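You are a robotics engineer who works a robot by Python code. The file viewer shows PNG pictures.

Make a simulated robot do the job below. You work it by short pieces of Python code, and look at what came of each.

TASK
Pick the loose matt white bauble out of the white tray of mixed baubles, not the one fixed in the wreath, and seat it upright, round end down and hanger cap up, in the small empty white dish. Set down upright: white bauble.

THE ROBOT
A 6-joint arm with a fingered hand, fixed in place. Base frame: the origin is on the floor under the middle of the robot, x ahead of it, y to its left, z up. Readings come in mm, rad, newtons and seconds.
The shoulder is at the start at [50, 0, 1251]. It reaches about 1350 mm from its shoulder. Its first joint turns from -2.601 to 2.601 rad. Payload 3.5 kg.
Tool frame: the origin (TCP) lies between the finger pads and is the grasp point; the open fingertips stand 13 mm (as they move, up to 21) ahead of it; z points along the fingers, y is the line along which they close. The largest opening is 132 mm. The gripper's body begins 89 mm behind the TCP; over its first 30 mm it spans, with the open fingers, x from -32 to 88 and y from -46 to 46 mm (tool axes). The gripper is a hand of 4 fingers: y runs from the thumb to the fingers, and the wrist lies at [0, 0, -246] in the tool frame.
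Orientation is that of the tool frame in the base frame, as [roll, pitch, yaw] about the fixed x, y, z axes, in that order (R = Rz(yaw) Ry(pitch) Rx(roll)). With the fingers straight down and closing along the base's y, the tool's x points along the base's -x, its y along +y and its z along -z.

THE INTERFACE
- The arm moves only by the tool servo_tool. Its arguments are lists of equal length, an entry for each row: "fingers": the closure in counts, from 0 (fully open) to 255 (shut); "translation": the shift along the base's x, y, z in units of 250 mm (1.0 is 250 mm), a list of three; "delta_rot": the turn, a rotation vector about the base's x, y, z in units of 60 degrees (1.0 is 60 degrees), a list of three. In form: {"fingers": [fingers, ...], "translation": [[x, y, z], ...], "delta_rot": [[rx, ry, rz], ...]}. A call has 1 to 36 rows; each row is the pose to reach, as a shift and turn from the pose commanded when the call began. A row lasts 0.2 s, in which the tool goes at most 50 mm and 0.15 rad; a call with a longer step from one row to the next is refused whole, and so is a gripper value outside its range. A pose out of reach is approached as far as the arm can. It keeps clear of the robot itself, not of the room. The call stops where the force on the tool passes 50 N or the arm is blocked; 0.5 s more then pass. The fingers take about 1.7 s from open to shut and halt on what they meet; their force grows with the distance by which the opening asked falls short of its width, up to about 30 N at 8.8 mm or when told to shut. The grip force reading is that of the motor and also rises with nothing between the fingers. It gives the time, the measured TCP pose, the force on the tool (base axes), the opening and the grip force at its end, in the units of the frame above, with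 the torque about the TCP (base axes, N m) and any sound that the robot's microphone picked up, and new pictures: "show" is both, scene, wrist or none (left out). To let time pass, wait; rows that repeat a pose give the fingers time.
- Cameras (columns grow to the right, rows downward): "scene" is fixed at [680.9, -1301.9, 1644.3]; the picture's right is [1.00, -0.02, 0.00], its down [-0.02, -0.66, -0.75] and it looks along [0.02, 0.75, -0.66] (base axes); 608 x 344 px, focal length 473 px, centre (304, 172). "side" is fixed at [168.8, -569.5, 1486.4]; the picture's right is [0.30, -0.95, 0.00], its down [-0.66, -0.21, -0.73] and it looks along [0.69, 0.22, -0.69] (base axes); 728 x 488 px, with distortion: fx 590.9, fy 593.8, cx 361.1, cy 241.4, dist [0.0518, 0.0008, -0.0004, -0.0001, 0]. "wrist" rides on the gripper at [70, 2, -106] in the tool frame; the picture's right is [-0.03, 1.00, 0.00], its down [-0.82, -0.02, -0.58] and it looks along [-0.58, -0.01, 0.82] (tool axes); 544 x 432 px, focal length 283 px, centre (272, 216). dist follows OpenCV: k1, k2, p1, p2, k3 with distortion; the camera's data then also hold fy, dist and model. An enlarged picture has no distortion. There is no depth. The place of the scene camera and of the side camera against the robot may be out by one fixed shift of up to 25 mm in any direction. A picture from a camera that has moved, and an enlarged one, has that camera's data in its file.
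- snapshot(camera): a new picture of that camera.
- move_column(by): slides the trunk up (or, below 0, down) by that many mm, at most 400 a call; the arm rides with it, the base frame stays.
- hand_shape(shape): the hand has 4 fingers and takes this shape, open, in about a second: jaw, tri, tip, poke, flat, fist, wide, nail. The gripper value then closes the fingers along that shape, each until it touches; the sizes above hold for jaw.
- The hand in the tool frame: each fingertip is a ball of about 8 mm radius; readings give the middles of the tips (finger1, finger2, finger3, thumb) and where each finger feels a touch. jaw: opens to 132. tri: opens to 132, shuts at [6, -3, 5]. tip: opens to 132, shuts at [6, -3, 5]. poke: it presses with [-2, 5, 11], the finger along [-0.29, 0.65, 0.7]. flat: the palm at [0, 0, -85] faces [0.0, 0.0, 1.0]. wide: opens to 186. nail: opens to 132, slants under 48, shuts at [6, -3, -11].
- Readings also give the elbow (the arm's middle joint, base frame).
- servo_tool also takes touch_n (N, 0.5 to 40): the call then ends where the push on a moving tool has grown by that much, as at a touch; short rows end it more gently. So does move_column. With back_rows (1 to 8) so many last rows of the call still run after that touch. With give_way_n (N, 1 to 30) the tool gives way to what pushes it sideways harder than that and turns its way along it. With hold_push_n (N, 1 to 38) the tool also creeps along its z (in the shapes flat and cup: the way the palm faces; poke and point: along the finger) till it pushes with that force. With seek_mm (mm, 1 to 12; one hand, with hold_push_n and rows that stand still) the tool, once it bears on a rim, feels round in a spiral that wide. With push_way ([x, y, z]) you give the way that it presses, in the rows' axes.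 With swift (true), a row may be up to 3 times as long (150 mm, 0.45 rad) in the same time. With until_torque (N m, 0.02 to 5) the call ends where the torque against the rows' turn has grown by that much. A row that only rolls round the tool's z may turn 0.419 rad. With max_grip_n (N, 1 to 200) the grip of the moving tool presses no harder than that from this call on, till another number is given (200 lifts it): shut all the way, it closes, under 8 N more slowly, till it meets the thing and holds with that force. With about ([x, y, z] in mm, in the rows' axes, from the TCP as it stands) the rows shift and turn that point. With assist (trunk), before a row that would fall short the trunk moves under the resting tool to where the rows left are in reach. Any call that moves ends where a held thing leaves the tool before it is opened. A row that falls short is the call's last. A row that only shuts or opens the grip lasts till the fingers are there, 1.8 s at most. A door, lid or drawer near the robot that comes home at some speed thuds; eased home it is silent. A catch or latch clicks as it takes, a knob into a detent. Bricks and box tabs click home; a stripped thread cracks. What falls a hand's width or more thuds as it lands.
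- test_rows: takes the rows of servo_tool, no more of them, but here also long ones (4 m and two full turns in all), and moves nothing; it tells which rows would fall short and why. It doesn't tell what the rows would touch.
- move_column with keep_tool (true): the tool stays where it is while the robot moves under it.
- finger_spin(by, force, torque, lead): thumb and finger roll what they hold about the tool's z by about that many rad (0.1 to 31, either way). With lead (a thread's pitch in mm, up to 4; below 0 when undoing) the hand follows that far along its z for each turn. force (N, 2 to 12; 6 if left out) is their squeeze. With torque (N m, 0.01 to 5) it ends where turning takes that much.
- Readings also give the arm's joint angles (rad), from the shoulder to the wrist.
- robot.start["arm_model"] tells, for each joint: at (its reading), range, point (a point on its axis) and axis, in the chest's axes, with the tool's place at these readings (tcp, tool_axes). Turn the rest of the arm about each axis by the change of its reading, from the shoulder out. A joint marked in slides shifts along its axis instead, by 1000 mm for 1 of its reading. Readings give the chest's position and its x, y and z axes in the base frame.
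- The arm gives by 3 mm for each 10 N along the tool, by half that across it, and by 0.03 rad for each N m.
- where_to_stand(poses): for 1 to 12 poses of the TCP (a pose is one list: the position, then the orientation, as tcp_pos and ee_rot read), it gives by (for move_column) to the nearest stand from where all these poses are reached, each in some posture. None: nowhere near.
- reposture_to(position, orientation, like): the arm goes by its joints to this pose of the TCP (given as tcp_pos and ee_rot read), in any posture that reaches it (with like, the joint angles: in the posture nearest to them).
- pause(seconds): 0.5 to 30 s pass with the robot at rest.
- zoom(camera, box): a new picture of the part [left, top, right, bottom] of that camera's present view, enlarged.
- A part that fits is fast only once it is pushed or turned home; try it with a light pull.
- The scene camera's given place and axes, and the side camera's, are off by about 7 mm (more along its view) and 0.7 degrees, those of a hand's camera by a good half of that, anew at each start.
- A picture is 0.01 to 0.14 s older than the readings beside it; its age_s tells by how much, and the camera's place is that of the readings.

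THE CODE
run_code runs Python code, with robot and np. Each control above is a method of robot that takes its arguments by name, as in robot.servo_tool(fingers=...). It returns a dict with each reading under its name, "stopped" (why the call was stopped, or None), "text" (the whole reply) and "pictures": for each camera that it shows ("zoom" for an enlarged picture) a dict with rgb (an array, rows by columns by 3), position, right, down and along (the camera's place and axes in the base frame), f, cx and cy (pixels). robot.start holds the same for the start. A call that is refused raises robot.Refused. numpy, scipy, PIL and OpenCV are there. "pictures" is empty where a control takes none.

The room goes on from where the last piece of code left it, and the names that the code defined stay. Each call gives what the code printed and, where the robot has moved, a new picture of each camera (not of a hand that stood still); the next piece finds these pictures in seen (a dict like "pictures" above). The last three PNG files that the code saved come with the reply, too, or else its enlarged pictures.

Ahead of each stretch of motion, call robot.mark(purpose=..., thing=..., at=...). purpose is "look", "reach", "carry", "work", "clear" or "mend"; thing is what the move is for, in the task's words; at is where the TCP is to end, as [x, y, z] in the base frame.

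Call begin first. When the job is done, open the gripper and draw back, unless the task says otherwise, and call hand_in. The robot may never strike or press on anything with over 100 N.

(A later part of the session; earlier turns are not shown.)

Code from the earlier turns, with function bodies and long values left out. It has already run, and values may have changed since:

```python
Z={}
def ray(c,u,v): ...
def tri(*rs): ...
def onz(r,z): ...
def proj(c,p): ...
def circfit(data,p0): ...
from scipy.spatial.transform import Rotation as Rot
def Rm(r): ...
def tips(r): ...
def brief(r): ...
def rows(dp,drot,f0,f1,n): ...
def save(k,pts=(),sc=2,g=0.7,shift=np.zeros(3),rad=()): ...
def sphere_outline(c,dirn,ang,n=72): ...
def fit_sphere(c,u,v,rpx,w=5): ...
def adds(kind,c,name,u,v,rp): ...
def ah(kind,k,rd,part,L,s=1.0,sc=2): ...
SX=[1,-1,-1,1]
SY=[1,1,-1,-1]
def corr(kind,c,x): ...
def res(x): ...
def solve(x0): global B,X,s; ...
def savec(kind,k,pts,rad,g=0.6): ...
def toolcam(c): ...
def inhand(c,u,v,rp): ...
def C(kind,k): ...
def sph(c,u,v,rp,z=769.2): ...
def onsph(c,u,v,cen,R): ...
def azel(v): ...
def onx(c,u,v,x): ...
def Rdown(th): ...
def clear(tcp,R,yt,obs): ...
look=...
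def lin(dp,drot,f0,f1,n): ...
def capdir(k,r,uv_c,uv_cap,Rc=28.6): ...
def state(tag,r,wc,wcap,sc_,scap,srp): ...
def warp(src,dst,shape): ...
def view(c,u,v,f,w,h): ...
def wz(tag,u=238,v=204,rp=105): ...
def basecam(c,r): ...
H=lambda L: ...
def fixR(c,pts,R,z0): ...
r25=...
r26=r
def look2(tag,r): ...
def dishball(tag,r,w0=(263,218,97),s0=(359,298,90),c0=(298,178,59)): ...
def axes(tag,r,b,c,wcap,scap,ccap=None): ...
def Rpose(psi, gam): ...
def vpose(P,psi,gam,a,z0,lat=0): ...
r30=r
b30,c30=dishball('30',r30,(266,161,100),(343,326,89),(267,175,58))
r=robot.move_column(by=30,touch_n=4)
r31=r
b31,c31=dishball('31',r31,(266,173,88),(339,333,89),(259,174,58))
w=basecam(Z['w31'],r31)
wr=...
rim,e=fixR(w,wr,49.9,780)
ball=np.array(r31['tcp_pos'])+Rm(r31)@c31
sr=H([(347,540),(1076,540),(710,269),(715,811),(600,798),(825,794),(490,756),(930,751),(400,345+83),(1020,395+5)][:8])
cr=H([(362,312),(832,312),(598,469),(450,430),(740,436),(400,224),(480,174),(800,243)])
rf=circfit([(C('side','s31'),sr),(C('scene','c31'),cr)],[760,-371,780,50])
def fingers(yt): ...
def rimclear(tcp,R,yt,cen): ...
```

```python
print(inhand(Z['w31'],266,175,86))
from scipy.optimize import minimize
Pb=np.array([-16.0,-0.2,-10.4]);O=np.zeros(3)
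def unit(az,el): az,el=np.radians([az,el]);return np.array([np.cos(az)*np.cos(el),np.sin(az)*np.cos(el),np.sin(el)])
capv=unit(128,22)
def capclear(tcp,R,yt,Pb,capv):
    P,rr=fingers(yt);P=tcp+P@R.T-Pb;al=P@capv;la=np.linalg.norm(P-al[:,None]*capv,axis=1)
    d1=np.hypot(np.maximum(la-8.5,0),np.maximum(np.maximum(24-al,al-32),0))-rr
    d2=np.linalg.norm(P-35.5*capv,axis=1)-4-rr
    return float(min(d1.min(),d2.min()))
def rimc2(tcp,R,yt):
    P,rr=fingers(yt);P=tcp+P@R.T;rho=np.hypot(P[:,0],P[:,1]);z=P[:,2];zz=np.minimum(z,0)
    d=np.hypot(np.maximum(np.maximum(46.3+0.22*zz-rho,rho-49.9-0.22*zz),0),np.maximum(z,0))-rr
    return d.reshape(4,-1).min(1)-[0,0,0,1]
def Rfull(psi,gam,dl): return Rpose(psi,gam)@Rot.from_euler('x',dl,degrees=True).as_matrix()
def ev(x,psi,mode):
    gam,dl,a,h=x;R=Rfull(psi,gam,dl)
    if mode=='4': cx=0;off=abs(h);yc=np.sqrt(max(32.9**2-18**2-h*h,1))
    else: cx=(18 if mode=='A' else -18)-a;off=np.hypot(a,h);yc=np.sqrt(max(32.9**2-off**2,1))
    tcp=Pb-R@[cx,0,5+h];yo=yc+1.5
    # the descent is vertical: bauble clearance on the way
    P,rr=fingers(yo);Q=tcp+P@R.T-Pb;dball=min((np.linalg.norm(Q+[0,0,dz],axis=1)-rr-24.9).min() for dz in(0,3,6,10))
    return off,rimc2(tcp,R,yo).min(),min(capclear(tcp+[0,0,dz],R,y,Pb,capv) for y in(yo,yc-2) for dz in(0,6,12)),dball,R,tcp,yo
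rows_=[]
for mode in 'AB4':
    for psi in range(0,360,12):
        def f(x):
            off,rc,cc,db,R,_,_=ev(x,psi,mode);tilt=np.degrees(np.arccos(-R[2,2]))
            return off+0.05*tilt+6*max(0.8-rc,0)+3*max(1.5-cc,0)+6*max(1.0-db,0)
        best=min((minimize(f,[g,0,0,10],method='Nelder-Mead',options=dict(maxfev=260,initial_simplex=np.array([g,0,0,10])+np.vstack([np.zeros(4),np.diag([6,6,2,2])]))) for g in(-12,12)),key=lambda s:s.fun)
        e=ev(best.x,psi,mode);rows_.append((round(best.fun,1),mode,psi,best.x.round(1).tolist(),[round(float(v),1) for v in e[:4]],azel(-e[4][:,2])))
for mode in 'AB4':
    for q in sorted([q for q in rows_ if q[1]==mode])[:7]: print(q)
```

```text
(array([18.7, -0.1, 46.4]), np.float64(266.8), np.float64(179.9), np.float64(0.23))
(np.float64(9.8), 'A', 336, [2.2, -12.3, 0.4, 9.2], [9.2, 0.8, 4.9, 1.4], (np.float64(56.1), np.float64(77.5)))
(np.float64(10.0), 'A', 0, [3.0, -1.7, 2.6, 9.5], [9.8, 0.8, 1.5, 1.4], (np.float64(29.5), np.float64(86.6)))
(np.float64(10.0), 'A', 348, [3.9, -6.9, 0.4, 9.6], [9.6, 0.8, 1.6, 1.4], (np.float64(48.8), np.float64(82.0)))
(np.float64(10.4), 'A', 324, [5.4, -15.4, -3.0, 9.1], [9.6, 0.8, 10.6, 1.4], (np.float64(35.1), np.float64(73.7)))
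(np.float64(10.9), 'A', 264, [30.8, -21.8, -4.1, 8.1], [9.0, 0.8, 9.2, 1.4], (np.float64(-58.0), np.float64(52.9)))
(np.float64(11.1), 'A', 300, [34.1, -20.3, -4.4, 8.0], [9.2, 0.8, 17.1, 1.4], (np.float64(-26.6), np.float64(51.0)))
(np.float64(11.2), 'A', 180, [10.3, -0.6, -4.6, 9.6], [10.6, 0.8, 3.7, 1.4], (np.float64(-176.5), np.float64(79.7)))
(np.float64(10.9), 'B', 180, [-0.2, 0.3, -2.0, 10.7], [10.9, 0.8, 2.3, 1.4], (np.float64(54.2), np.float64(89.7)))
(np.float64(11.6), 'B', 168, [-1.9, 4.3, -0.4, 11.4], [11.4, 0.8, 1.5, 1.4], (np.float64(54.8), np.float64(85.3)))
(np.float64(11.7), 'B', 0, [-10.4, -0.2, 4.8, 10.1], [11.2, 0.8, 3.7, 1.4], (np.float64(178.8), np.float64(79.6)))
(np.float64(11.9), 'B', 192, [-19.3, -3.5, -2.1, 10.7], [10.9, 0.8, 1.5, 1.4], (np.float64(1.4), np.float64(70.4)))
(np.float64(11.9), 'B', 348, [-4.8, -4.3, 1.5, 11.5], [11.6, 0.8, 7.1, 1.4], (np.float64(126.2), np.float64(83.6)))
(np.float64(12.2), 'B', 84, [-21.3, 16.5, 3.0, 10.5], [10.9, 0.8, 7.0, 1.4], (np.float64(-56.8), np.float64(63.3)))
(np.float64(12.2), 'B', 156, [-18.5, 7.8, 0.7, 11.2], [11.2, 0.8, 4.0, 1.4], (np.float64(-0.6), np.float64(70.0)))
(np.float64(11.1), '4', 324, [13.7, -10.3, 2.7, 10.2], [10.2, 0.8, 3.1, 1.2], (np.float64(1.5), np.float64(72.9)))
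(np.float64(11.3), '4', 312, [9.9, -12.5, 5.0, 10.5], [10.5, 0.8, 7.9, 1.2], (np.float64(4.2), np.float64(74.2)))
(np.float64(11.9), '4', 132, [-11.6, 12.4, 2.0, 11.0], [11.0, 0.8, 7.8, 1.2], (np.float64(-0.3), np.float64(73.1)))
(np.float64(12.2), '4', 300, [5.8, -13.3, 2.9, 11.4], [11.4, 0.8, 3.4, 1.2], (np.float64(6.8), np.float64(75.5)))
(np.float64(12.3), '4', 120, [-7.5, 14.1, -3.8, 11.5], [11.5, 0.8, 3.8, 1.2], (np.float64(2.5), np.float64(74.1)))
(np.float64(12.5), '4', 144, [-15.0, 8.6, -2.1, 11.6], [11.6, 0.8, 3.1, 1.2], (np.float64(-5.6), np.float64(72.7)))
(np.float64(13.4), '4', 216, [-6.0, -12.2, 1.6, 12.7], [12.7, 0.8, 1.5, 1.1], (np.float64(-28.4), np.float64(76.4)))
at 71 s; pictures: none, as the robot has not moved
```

```python
def ev(x,psi,mode,play=0.9):
    gam,dl,a,h=x;R=Rfull(psi,gam,dl)
    cx=(18 if mode=='A' else -18)-a;off=np.hypot(a,h);yc=np.sqrt(max(32.9**2-off**2,1))
    tcp=Pb-R@[cx,0,5+h];yo=yc+play
    P,rr=fingers(yo);Q=tcp+P@R.T-Pb;dball=min((np.linalg.norm(Q+[0,0,dz],axis=1)-rr-24.9).min() for dz in(0,3,6,10))
    return off,rimc2(tcp,R,yo).min(),min(capclear(tcp+[0,0,dz],R,y,Pb,capv) for y in(yo,yc-2) for dz in(0,6,12)),dball,R,tcp,yo
for psi in (162,168,174,180,185,190,196):
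    def f(x):
        off,rc,cc,db,R,_,_=ev(x,psi,'A');tilt=np.degrees(np.arccos(-R[2,2]))
        return off+0.03*tilt+6*max(0.2-rc,0)+3*max(1.0-cc,0)+6*max(0.6-db,0)
    best=min((minimize(f,[g,0,-3,9],method='Nelder-Mead',options=dict(maxfev=500,initial_simplex=np.array([g,0,-3,9])+np.vstack([np.zeros(4),np.diag([4,4,2,2])]))) for g in(6,14)),key=lambda s:s.fun)
    e=ev(best.x,psi,'A');print(psi,best.x.round(1),[round(float(v),1) for v in e[:4]],'yo',round(e[6],1),rimc2(e[5],e[4],e[6]).round(1))
```

```text
162 [ 8.8  6.8 -5.2  9.4] [10.8, 0.2, 12.8, 0.9] yo 32.0 [0.2 0.2 1.5 0.2]
168 [ 9.1  4.2 -5.1  8.7] [10.1, 0.2, 10.1, 0.9] yo 32.2 [0.2 0.3 0.2 0.2]
174 [11.8  1.4 -5.6  7.7] [9.5, 0.2, 7.5, 0.9] yo 32.4 [0.2 1.1 0.2 0.2]
180 [12.9 -1.5 -5.2  7.4] [9.1, 0.2, 4.2, 0.9] yo 32.5 [0.2 2.  0.2 0.2]
185 [12.9 -3.8 -4.7  7.5] [8.8, 0.2, 1.5, 0.9] yo 32.6 [0.2 2.5 0.2 0.2]
190 [18.7 -6.9 -7.5  4.9] [9.0, 0.2, 1.0, 0.9] yo 32.6 [0.2 4.9 0.2 0.2]
196 [13.1 -3.9 -9.7  6.8] [11.9, 0.2, 1.0, 0.8] yo 31.6 [0.2 0.9 0.2 5.4]
at 71 s; pictures: none, as the robot has not moved
```

```python
def rowsto(R0,R1,dxy,f0,f1,n,smooth=True):
    s=np.arange(1,n+1)/n
    if smooth: s=3*s**2-2*s**3
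    rv=Rot.from_matrix(R1@R0.T).as_rotvec();tr=[];dr=[]
    for x in s:
        Ri=Rot.from_rotvec(rv*x).as_matrix()@R0;dz=246*(Ri[2,2]-R0[2,2])
        tr.append([dxy[0]*x/250,dxy[1]*x/250,dz/250]);dr.append((np.degrees(rv*x)/60).tolist())
    return dict(fingers=[int(round(f0+(f1-f0)*x)) for x in s],translation=tr,delta_rot=dr)
xs=[12.5,-2,-4.9,7.7];e=ev(xs,181,'A');print([round(float(v),1) for v in e[:4]],e[6],rimc2(e[5],e[4],e[6]).round(1))
Rt=e[4];rel_t=e[5]-Pb   # TCP relative to the bauble's centre
R0=Rm(r31);rel_0=-R0@np.array([18.7,-0.1,46.4]);print(rel_0,rel_t)
rw=rowsto(R0,Rt,(rel_t-rel_0)[:2],170,159,6)
t=robot.test_rows(**rw);print(t['text'])
if 'every row is in reach' in t['text']:
    robot.mark(purpose='mend',thing='loose matt white bauble',at=(np.array([744.0,-370.2,768.9])+rel_t).round(1).tolist())
    r=robot.servo_tool(**rw);print(r['text']);r32=r
    look('32',r,sbox=[305,240,400,325],cbox=[290,155,365,210],wbox=[120,30,410,260])
```

```text
[9.1, 0.2, 3.5, 0.9] 32.50870133365178 [0.3 2.1 0.2 0.2]
[18.84927141  0.65543164 46.33503401] [19.61481856 -0.10091319 17.34787334]
every row is in reach
fingertips at the last pose, as now bent (base frame): [[746.0, -341.0, 814.0], [781.0, -341.0, 822.0], [783.0, -401.0, 820.0], [748.0, -401.0, 812.0]]
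time_s: 72.5
tcp_pos: [762.8, -371.2, 821.8]
ee_rot: [3.112, 0.223, -3.119]
force: [0.6, 0.2, 0.2]
ft_torque: [0.05, -0.02, 0.0]
grip_width: 48.7
finger_force: 0.1
shape: jaw
fingertips: [[17.5, 32.4, 5.5], [-18.3, 32.2, 4.8], [-17.3, -31.9, 4.7], [18.2, -32.0, 5.7]]
joint angles: [0.522, 0.0, 0.141, 0.141, 0.141, -1.398, -2.131]
elbow: [621.8, -326.7, 1060.5]
joints allow a turn about the tool's z of: [5.061, -0.873]
trunk travel left (down, up): [-727.0, 243.0]
chest position: [-0.0, 1.3, 1063.0]
chest axes: [[1.0, 0.0, 0.0], [0.0, 1.0, 0.0], [0.0, 0.0, 1.0]]
at 72 s; pictures: scene, wrist, side, w32.png, s32.png, c32.png
```

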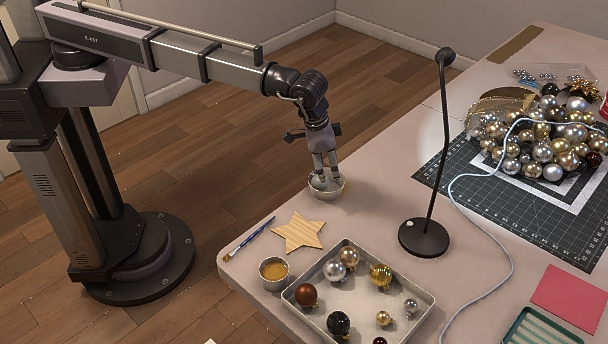

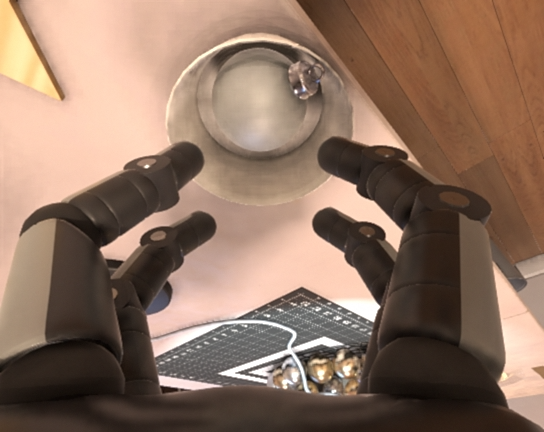

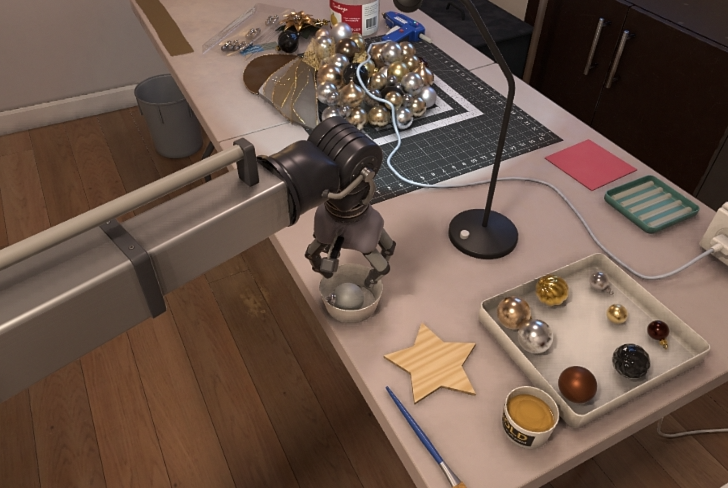

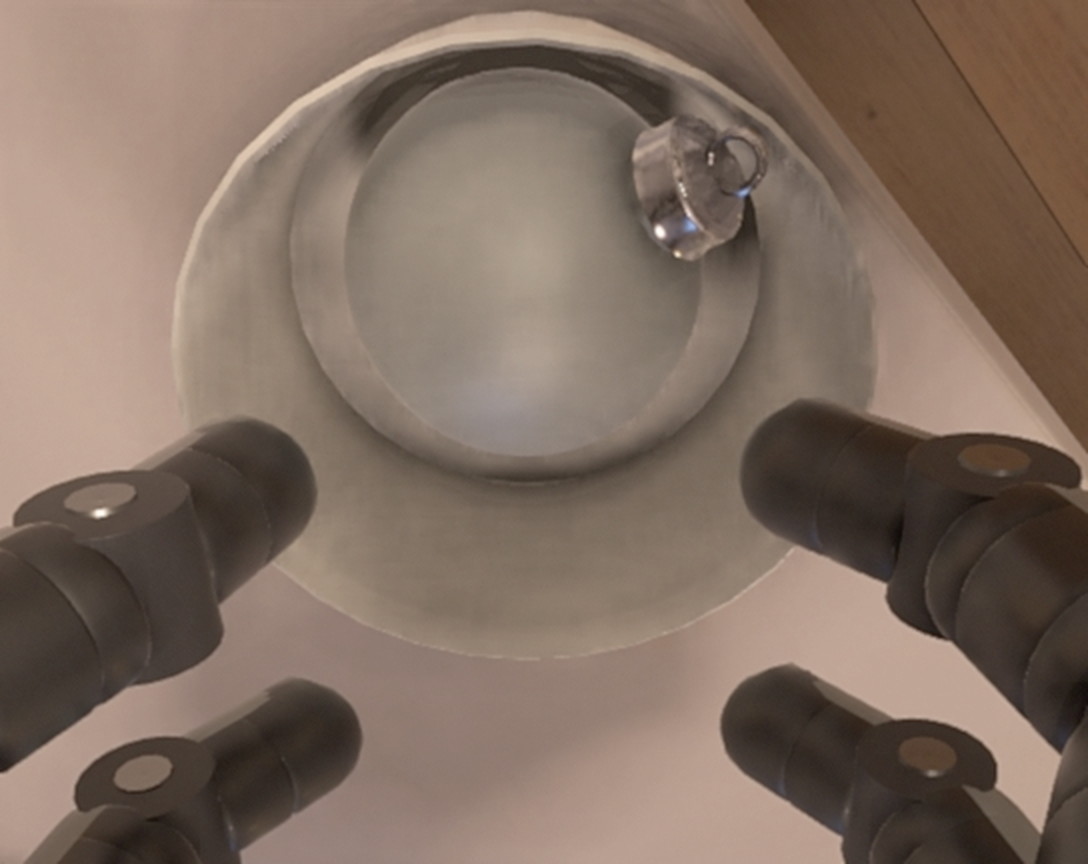

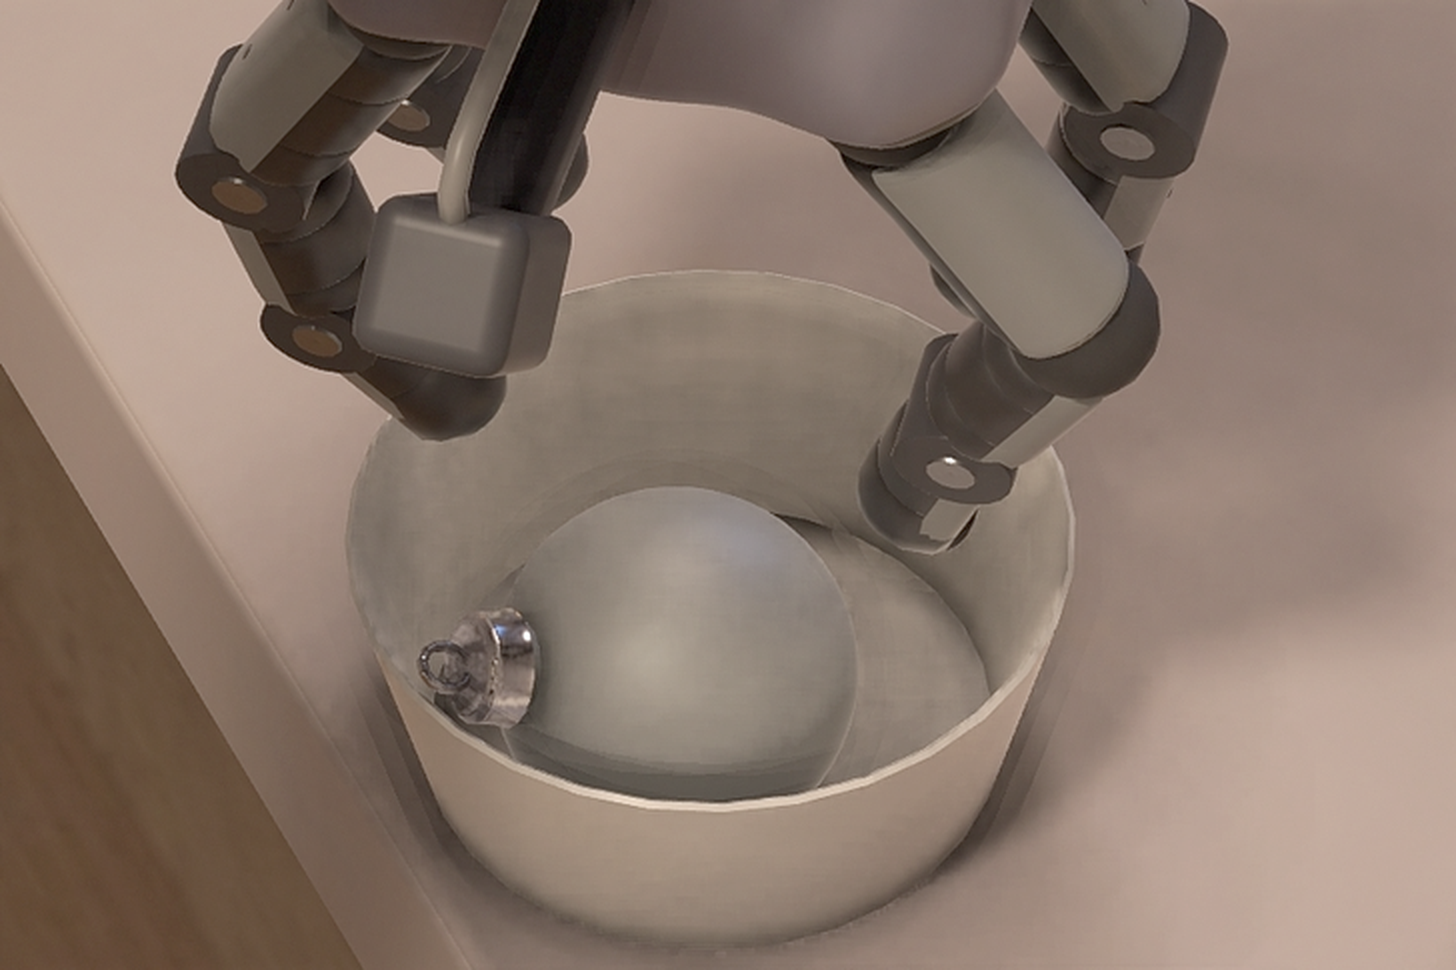

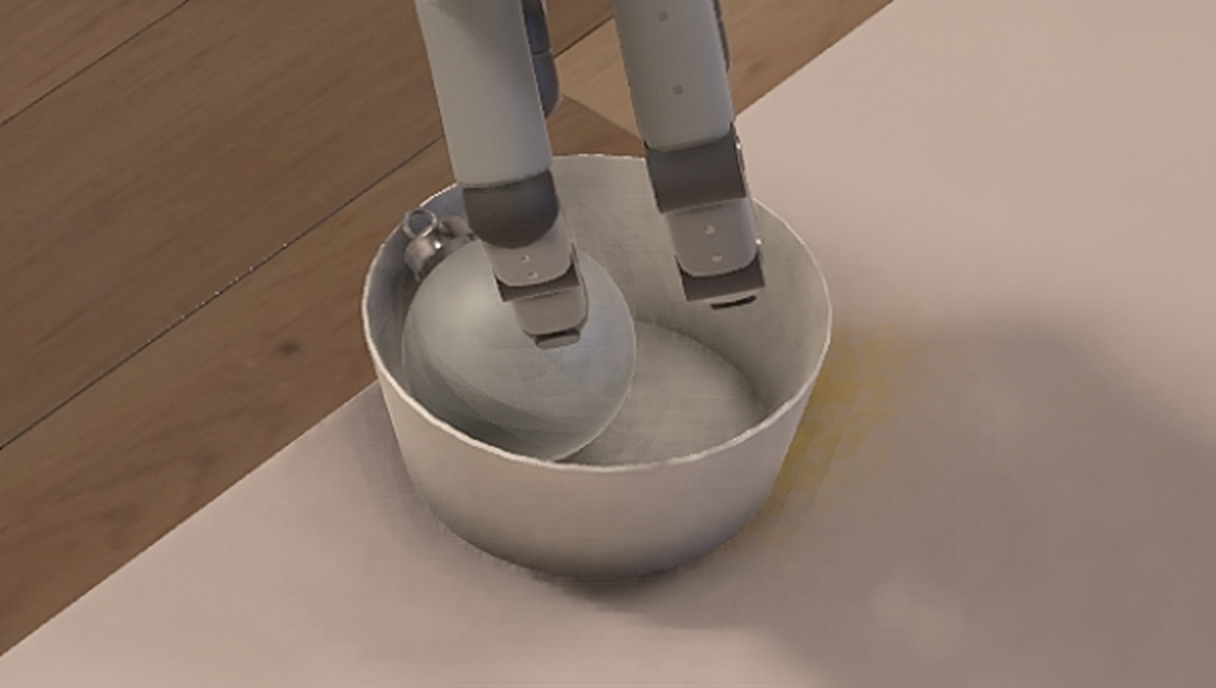

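```python
h=inhand(Z['w32'],261,131,90);print(h)
rel=-Rm(r32)@h[0];print('TCP - bauble now',rel,'wanted',rel_t)
err=(rel_t-rel)[:2]
if h[3]<0.6 and abs(err).max()<2.5:
    if abs(err).max()>0.7:
        r=robot.servo_tool(**lin([err[0],err[1],0],[0,0,0],159,159,2));brief(r)
    r=robot.move_column(by=float(rel_t[2]-rel[2]),touch_n=2);print(r['text']);r33=r
    look('33',r,sbox=[305,240,400,325],cbox=[290,155,365,210],wbox=[120,30,410,260])
```

```text
(array([30.5, -0.9, 47.2]), np.float64(262.3), np.float64(137.0), np.float64(0.28))
TCP - bauble now [19.3111727  -0.06072542 52.78233531] wanted [19.61481856 -0.10091319 17.34787334]
time_s: 75.8
tcp_pos: [763.9, -372.1, 786.9]
ee_rot: [3.112, 0.223, -3.119]
force: [-0.7, -1.1, 2.5]
ft_torque: [0.03, -0.02, -0.01]
grip_width: 48.0
finger_force: 0.1
shape: jaw
fingertips: [[17.5, 32.4, 5.5], [-18.3, 32.2, 4.8], [-17.3, -31.9, 4.7], [18.2, -32.0, 5.7]]
touch: [[22.0, 43.0, 3.2], -, [-23.0, -36.8, 11.2], -]
joint angles: [0.522, 0.0, 0.141, 0.14, 0.143, -1.398, -2.131]
elbow: [624.6, -332.1, 1025.1]
trunk travel left (down, up): [-692.0, 278.0]
chest position: [0.7, -0.0, 1028.1]
chest axes: [[1.0, 0.0, 0.0002], [0.0, 1.0, 0.0], [-0.0002, 0.0, 1.0]]
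stopped: the force on the tool changed by as much as was asked; the commanded pose is now the measured one
at 76 s; pictures: scene, wrist, side, w33.png, s33.png, c33.png
```

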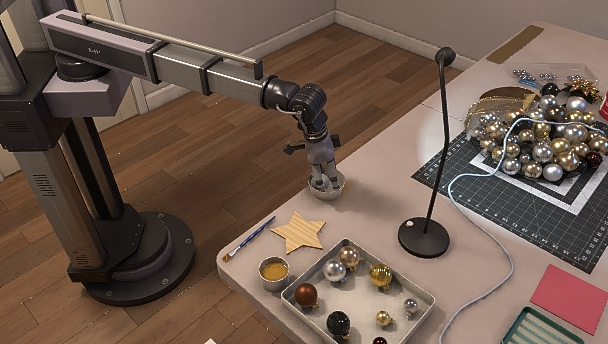

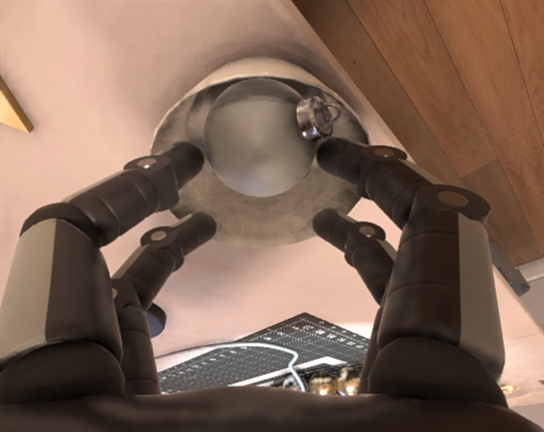

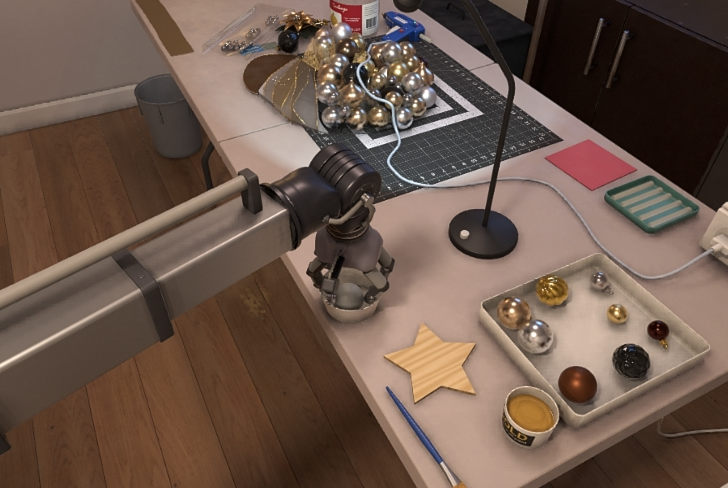

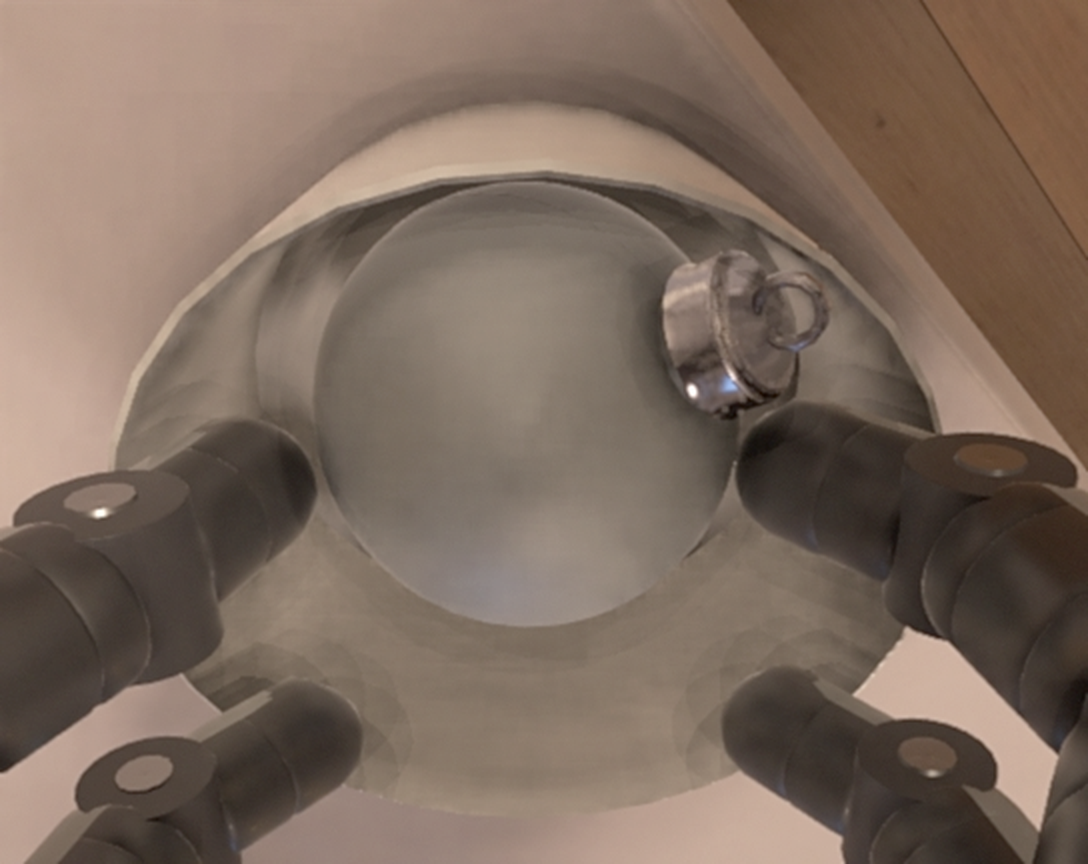

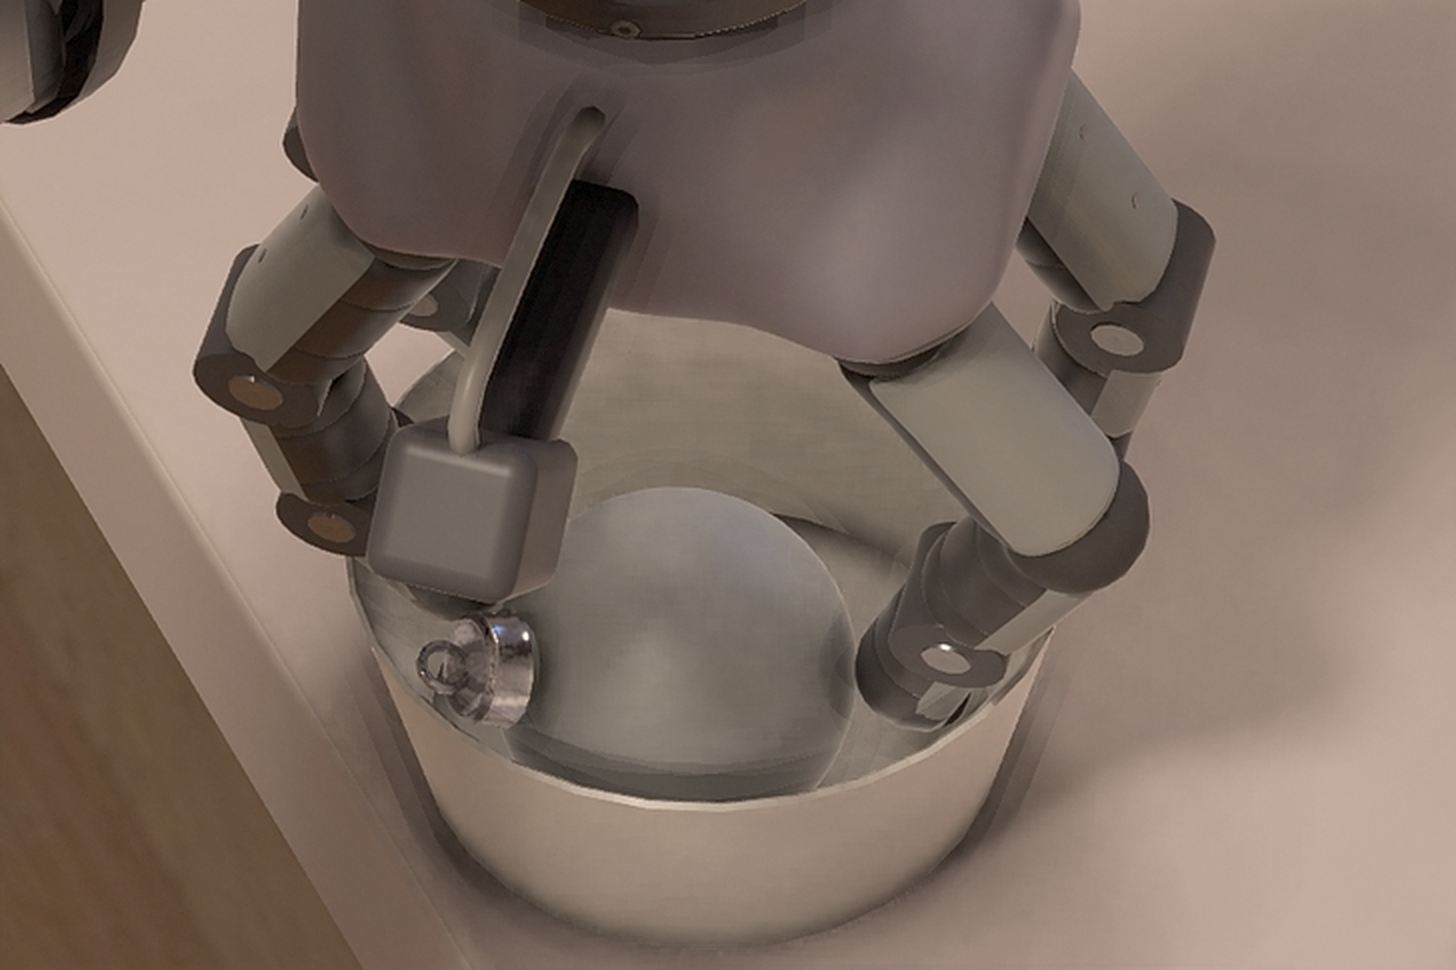

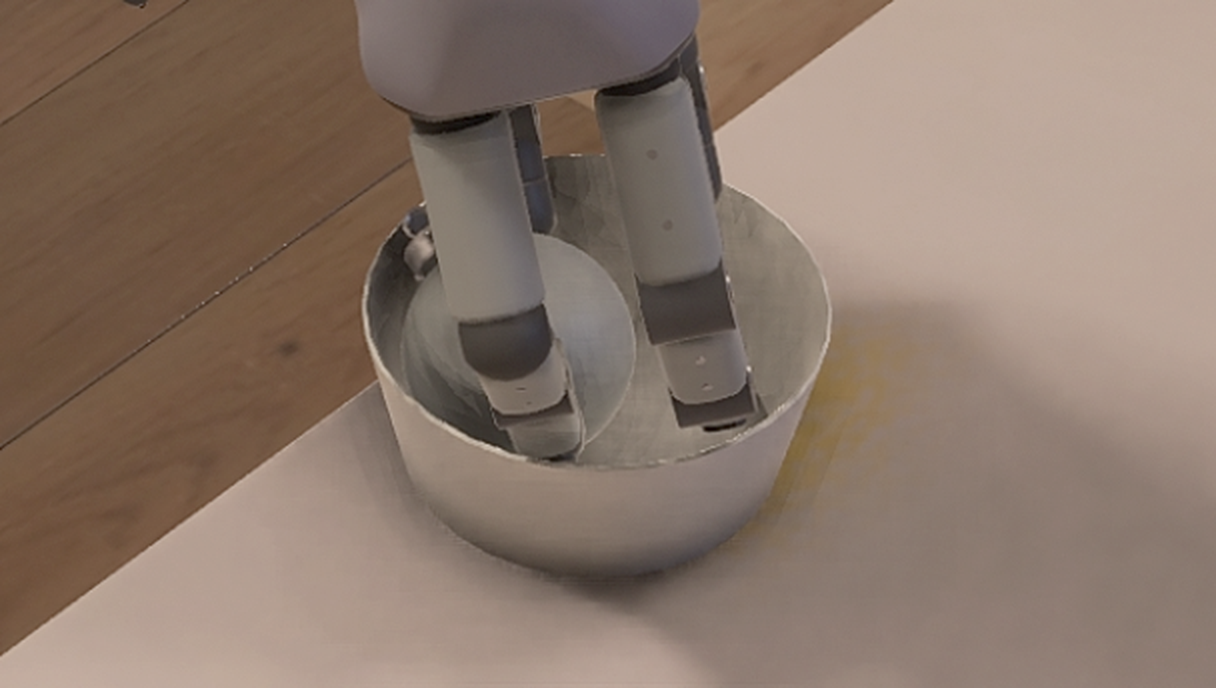

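```python
def wz2(tag,u=263,v=205,rp=106):
    Z['w'+tag]=robot.zoom(camera='wrist',box=[120,30,410,260])['pictures']['zoom'];h=inhand(Z['w'+tag],u,v,rp);print(tag,h);return h[0]
print(inhand(Z['w33'],263,202,106))
r=robot.servo_tool(fingers=[167,174,174],translation=[[0,0,0]]*3,delta_rot=[[0,0,0]]*3);print(r['text']);c0=wz2('34')
if r['finger_force']>1.0:
    r=robot.move_column(by=4,touch_n=10);print(r['text']);r35=r;c1=wz2('35')
look('35',r,sbox=[305,240,400,325],cbox=[290,155,365,210],wbox=[120,30,410,260])
```

```text
(array([22.8,  0.3, 13. ]), np.float64(264.6), np.float64(207.7), np.float64(0.33))
time_s: 76.8
tcp_pos: [763.9, -372.1, 786.9]
ee_rot: [3.112, 0.223, -3.119]
force: [0.3, -0.8, 2.2]
mean force: [0.22, -0.36, 1.06]
ft_torque: [-0.01, 0.08, -0.01]
grip_width: 37.5
finger_force: 2.4
shape: jaw
fingertips: [[17.7, 29.3, 5.7], [-17.9, 17.5, 3.1], [-19.1, -16.6, 3.4], [18.3, -30.7, 5.0]]
touch: [[19.6, 22.8, 7.9], -, -, [19.6, -23.5, 6.8]]
joint angles: [0.522, 0.0, 0.141, 0.141, 0.141, -1.398, -2.131]
elbow: [624.6, -332.1, 1025.1]
joints allow a turn about the tool's z of: [5.061, -0.873]
trunk travel left (down, up): [-692.0, 278.0]
chest position: [0.8, -0.0, 1028.1]
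chest axes: [[1.0, 0.0, 0.0002], [0.0, 1.0, 0.0], [-0.0002, 0.0, 1.0]]
34 (array([23.6, -0.3, 12.7]), np.float64(261.9), np.float64(204.7), np.float64(0.41))
time_s: 77.8
tcp_pos: [762.9, -371.5, 791.4]
ee_rot: [3.112, 0.223, -3.119]
force: [0.6, 1.0, -0.4]
ft_torque: [0.0, 0.0, -0.02]
grip_width: 40.9
finger_force: 0.8
shape: jaw
fingertips: [[17.5, 29.8, 5.7], [-18.2, 25.8, 4.1], [-18.3, -26.5, 4.3], [18.4, -29.8, 5.6]]
touch: [[20.4, 22.9, 7.8], -, -, [18.5, -23.7, 6.4]]
joint angles: [0.522, 0.0, 0.14, 0.14, 0.141, -1.398, -2.131]
elbow: [624.0, -328.9, 1030.6]
trunk travel left (down, up): [-696.0, 274.0]
chest position: [-0.2, 0.7, 1030.5]
chest axes: [[1.0, 0.0, 0.0], [0.0, 1.0, 0.0], [0.0, 0.0, 1.0]]
35 (array([23.6, -0.3, 13.8]), np.float64(262.0), np.float64(203.3), np.float64(0.33))
at 78 s; pictures: scene, wrist, side, w35.png, s35.png, c35.png
```

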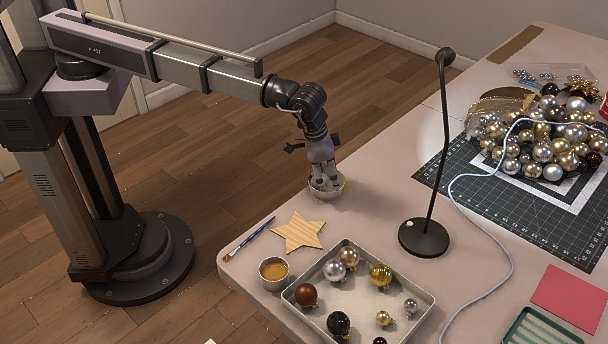

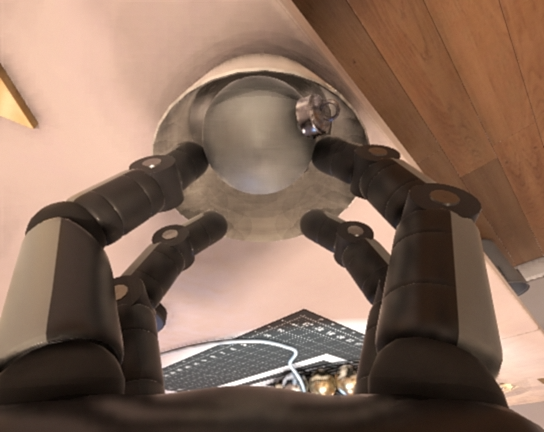

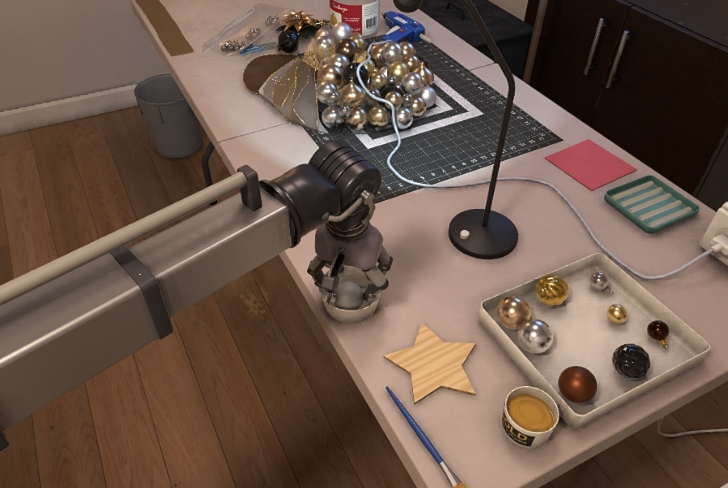

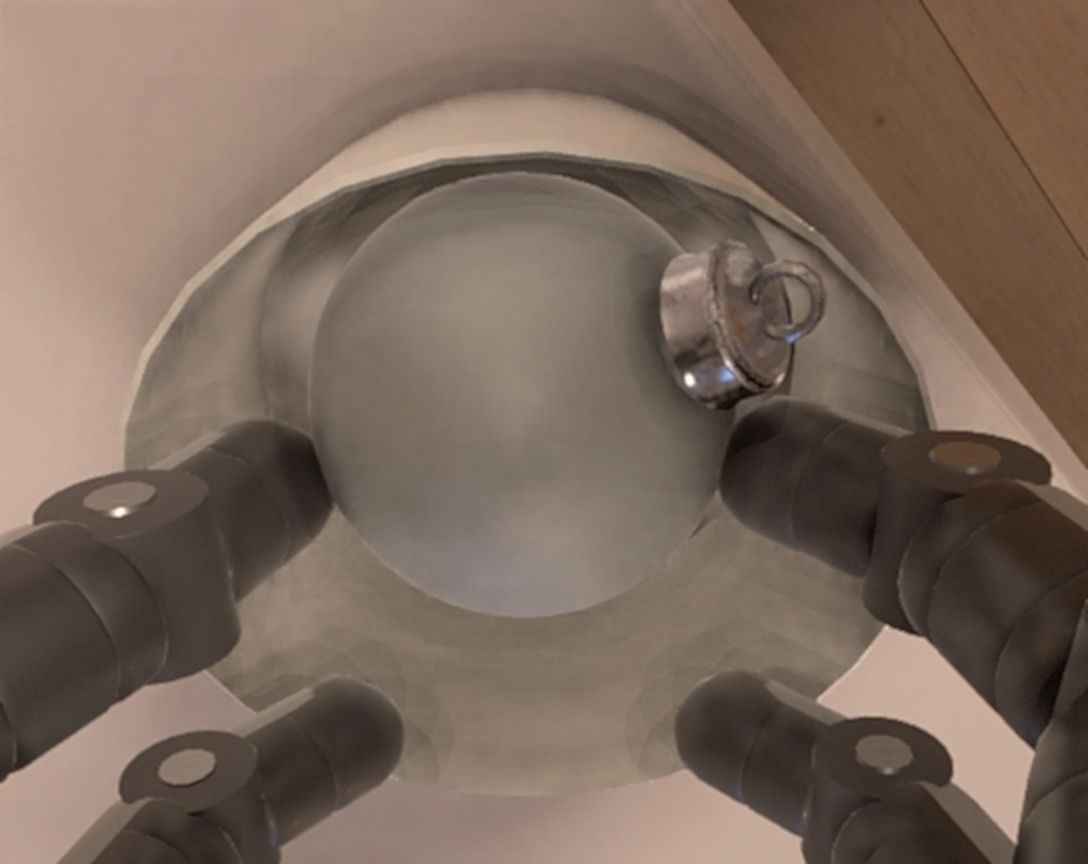

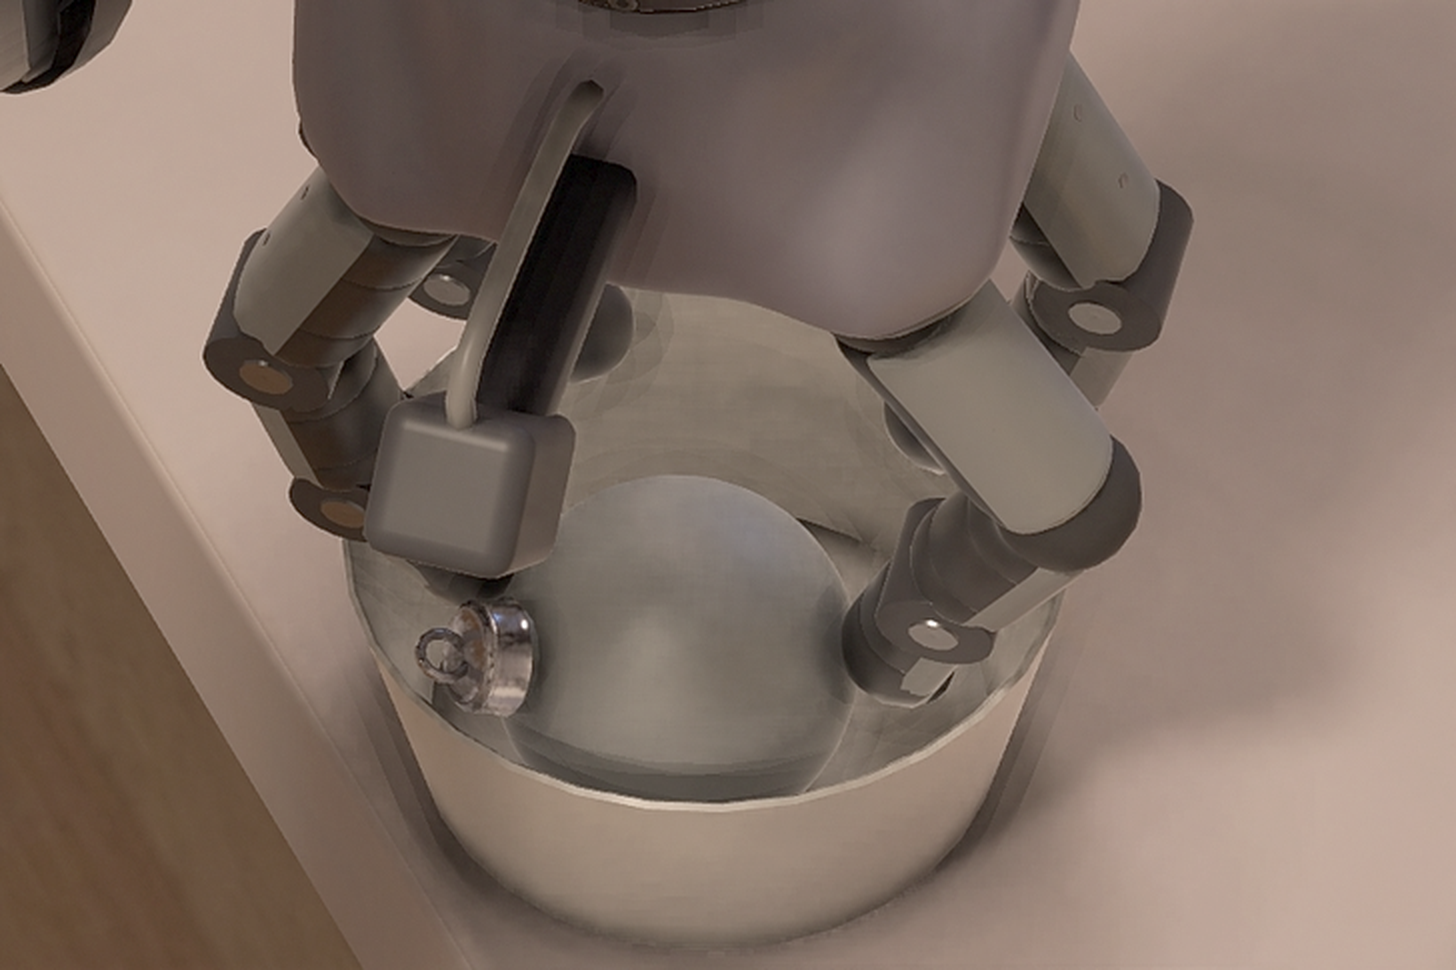

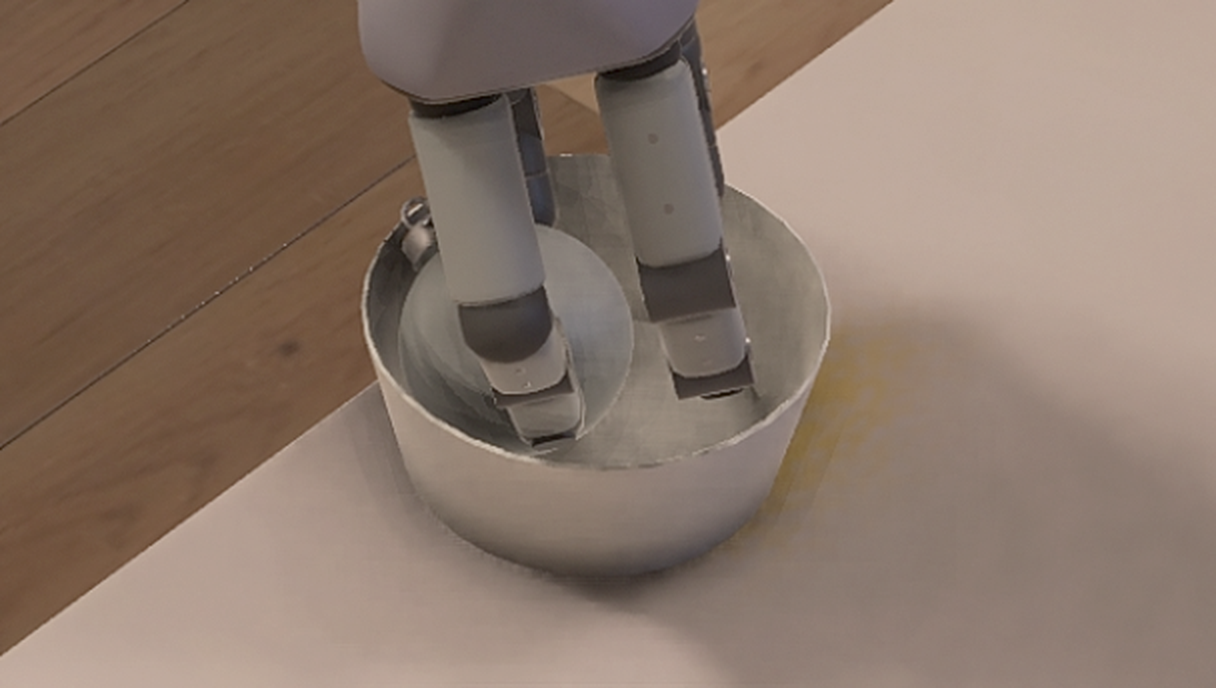

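```python
r=robot.servo_tool(fingers=[181,181],translation=[[0,0,0]]*2,delta_rot=[[0,0,0]]*2);brief(r);c1=wz2('36',262,203)
if r['stopped'] is None and c1[2]<15.2:
    r=robot.move_column(by=8,touch_n=10);brief(r);c2=wz2('37',262,202)
    if r['stopped'] is None and c2[2]-c1[2]<0.8:
        r=robot.servo_tool(**rows([17,-6,0],[0,0,0],181,181,5),touch_n=3);print(r['text']);c3=wz2('38',262,202)
r38=r;look('38',r,sbox=[305,225,405,320],cbox=[290,150,370,210],wbox=[120,30,410,260])
```

```text
stopped None
time_s 79.0
tcp_pos [762.9, -371.6, 791.4]
ee_rot [3.112, 0.223, -3.119]
force [0.7, -0.4, -0.3]
ft_torque [0.06, 0.02, 0.01]
grip_width 38.5
finger_force 1.5
fingertips [[17.5, 29.8, 5.7], [-18.2, 22.1, 4.3], [-18.0, -21.8, 4.1], [17.8, -29.3, 3.9]]
joint angles [0.522, 0.0, 0.14, 0.14, 0.141, -1.398, -2.131]
36 (array([24.2,  0.2, 13.9]), np.float64(263.8), np.float64(200.5), np.float64(0.29))
stopped None
time_s 80.2
tcp_pos [762.8, -370.0, 797.1]
ee_rot [3.112, 0.223, -3.119]
force [-0.8, 0.1, -0.3]
ft_torque [-0.03, 0.03, 0.0]
grip_width 38.5
finger_force 1.2
fingertips [[17.5, 29.8, 5.7], [-18.0, 22.8, 3.9], [-17.8, -22.6, 3.0], [18.3, -28.9, 5.5]]
joint angles [0.522, 0.0, 0.14, 0.14, 0.141, -1.398, -2.131]
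37 (array([24.3, -0.1, 14.3]), np.float64(262.9), np.float64(199.3), np.float64(0.34))
time_s: 81.8
tcp_pos: [780.0, -376.3, 799.3]
ee_rot: [3.112, 0.222, -3.119]
force: [-0.9, 0.1, 0.1]
ft_torque: [0.01, 0.04, 0.0]
grip_width: 39.0
finger_force: 6.0
shape: jaw
fingertips: [[18.0, 28.5, 4.8], [-18.3, 20.8, 3.0], [-18.0, -21.3, 3.2], [19.5, -28.8, 5.4]]
touch: [[20.5, 23.2, 6.8], -, -, [20.0, -23.6, 6.9]]
joint angles: [0.518, 0.0, 0.15, 0.15, 0.141, -1.398, -2.128]
elbow: [641.0, -334.9, 1035.7]
joints allow a turn about the tool's z of: [5.061, -0.873]
trunk travel left (down, up): [-704.0, 266.0]
chest position: [-0.6, 0.3, 1039.6]
chest axes: [[1.0, 0.0, 0.0], [0.0, 1.0, 0.0], [0.0, 0.0, 1.0]]
38 (array([24.5,  0.1, 14.7]), np.float64(263.4), np.float64(198.2), np.float64(0.39))
at 82 s; pictures: scene, wrist, side, w38.png, s38.png, c38.png
```

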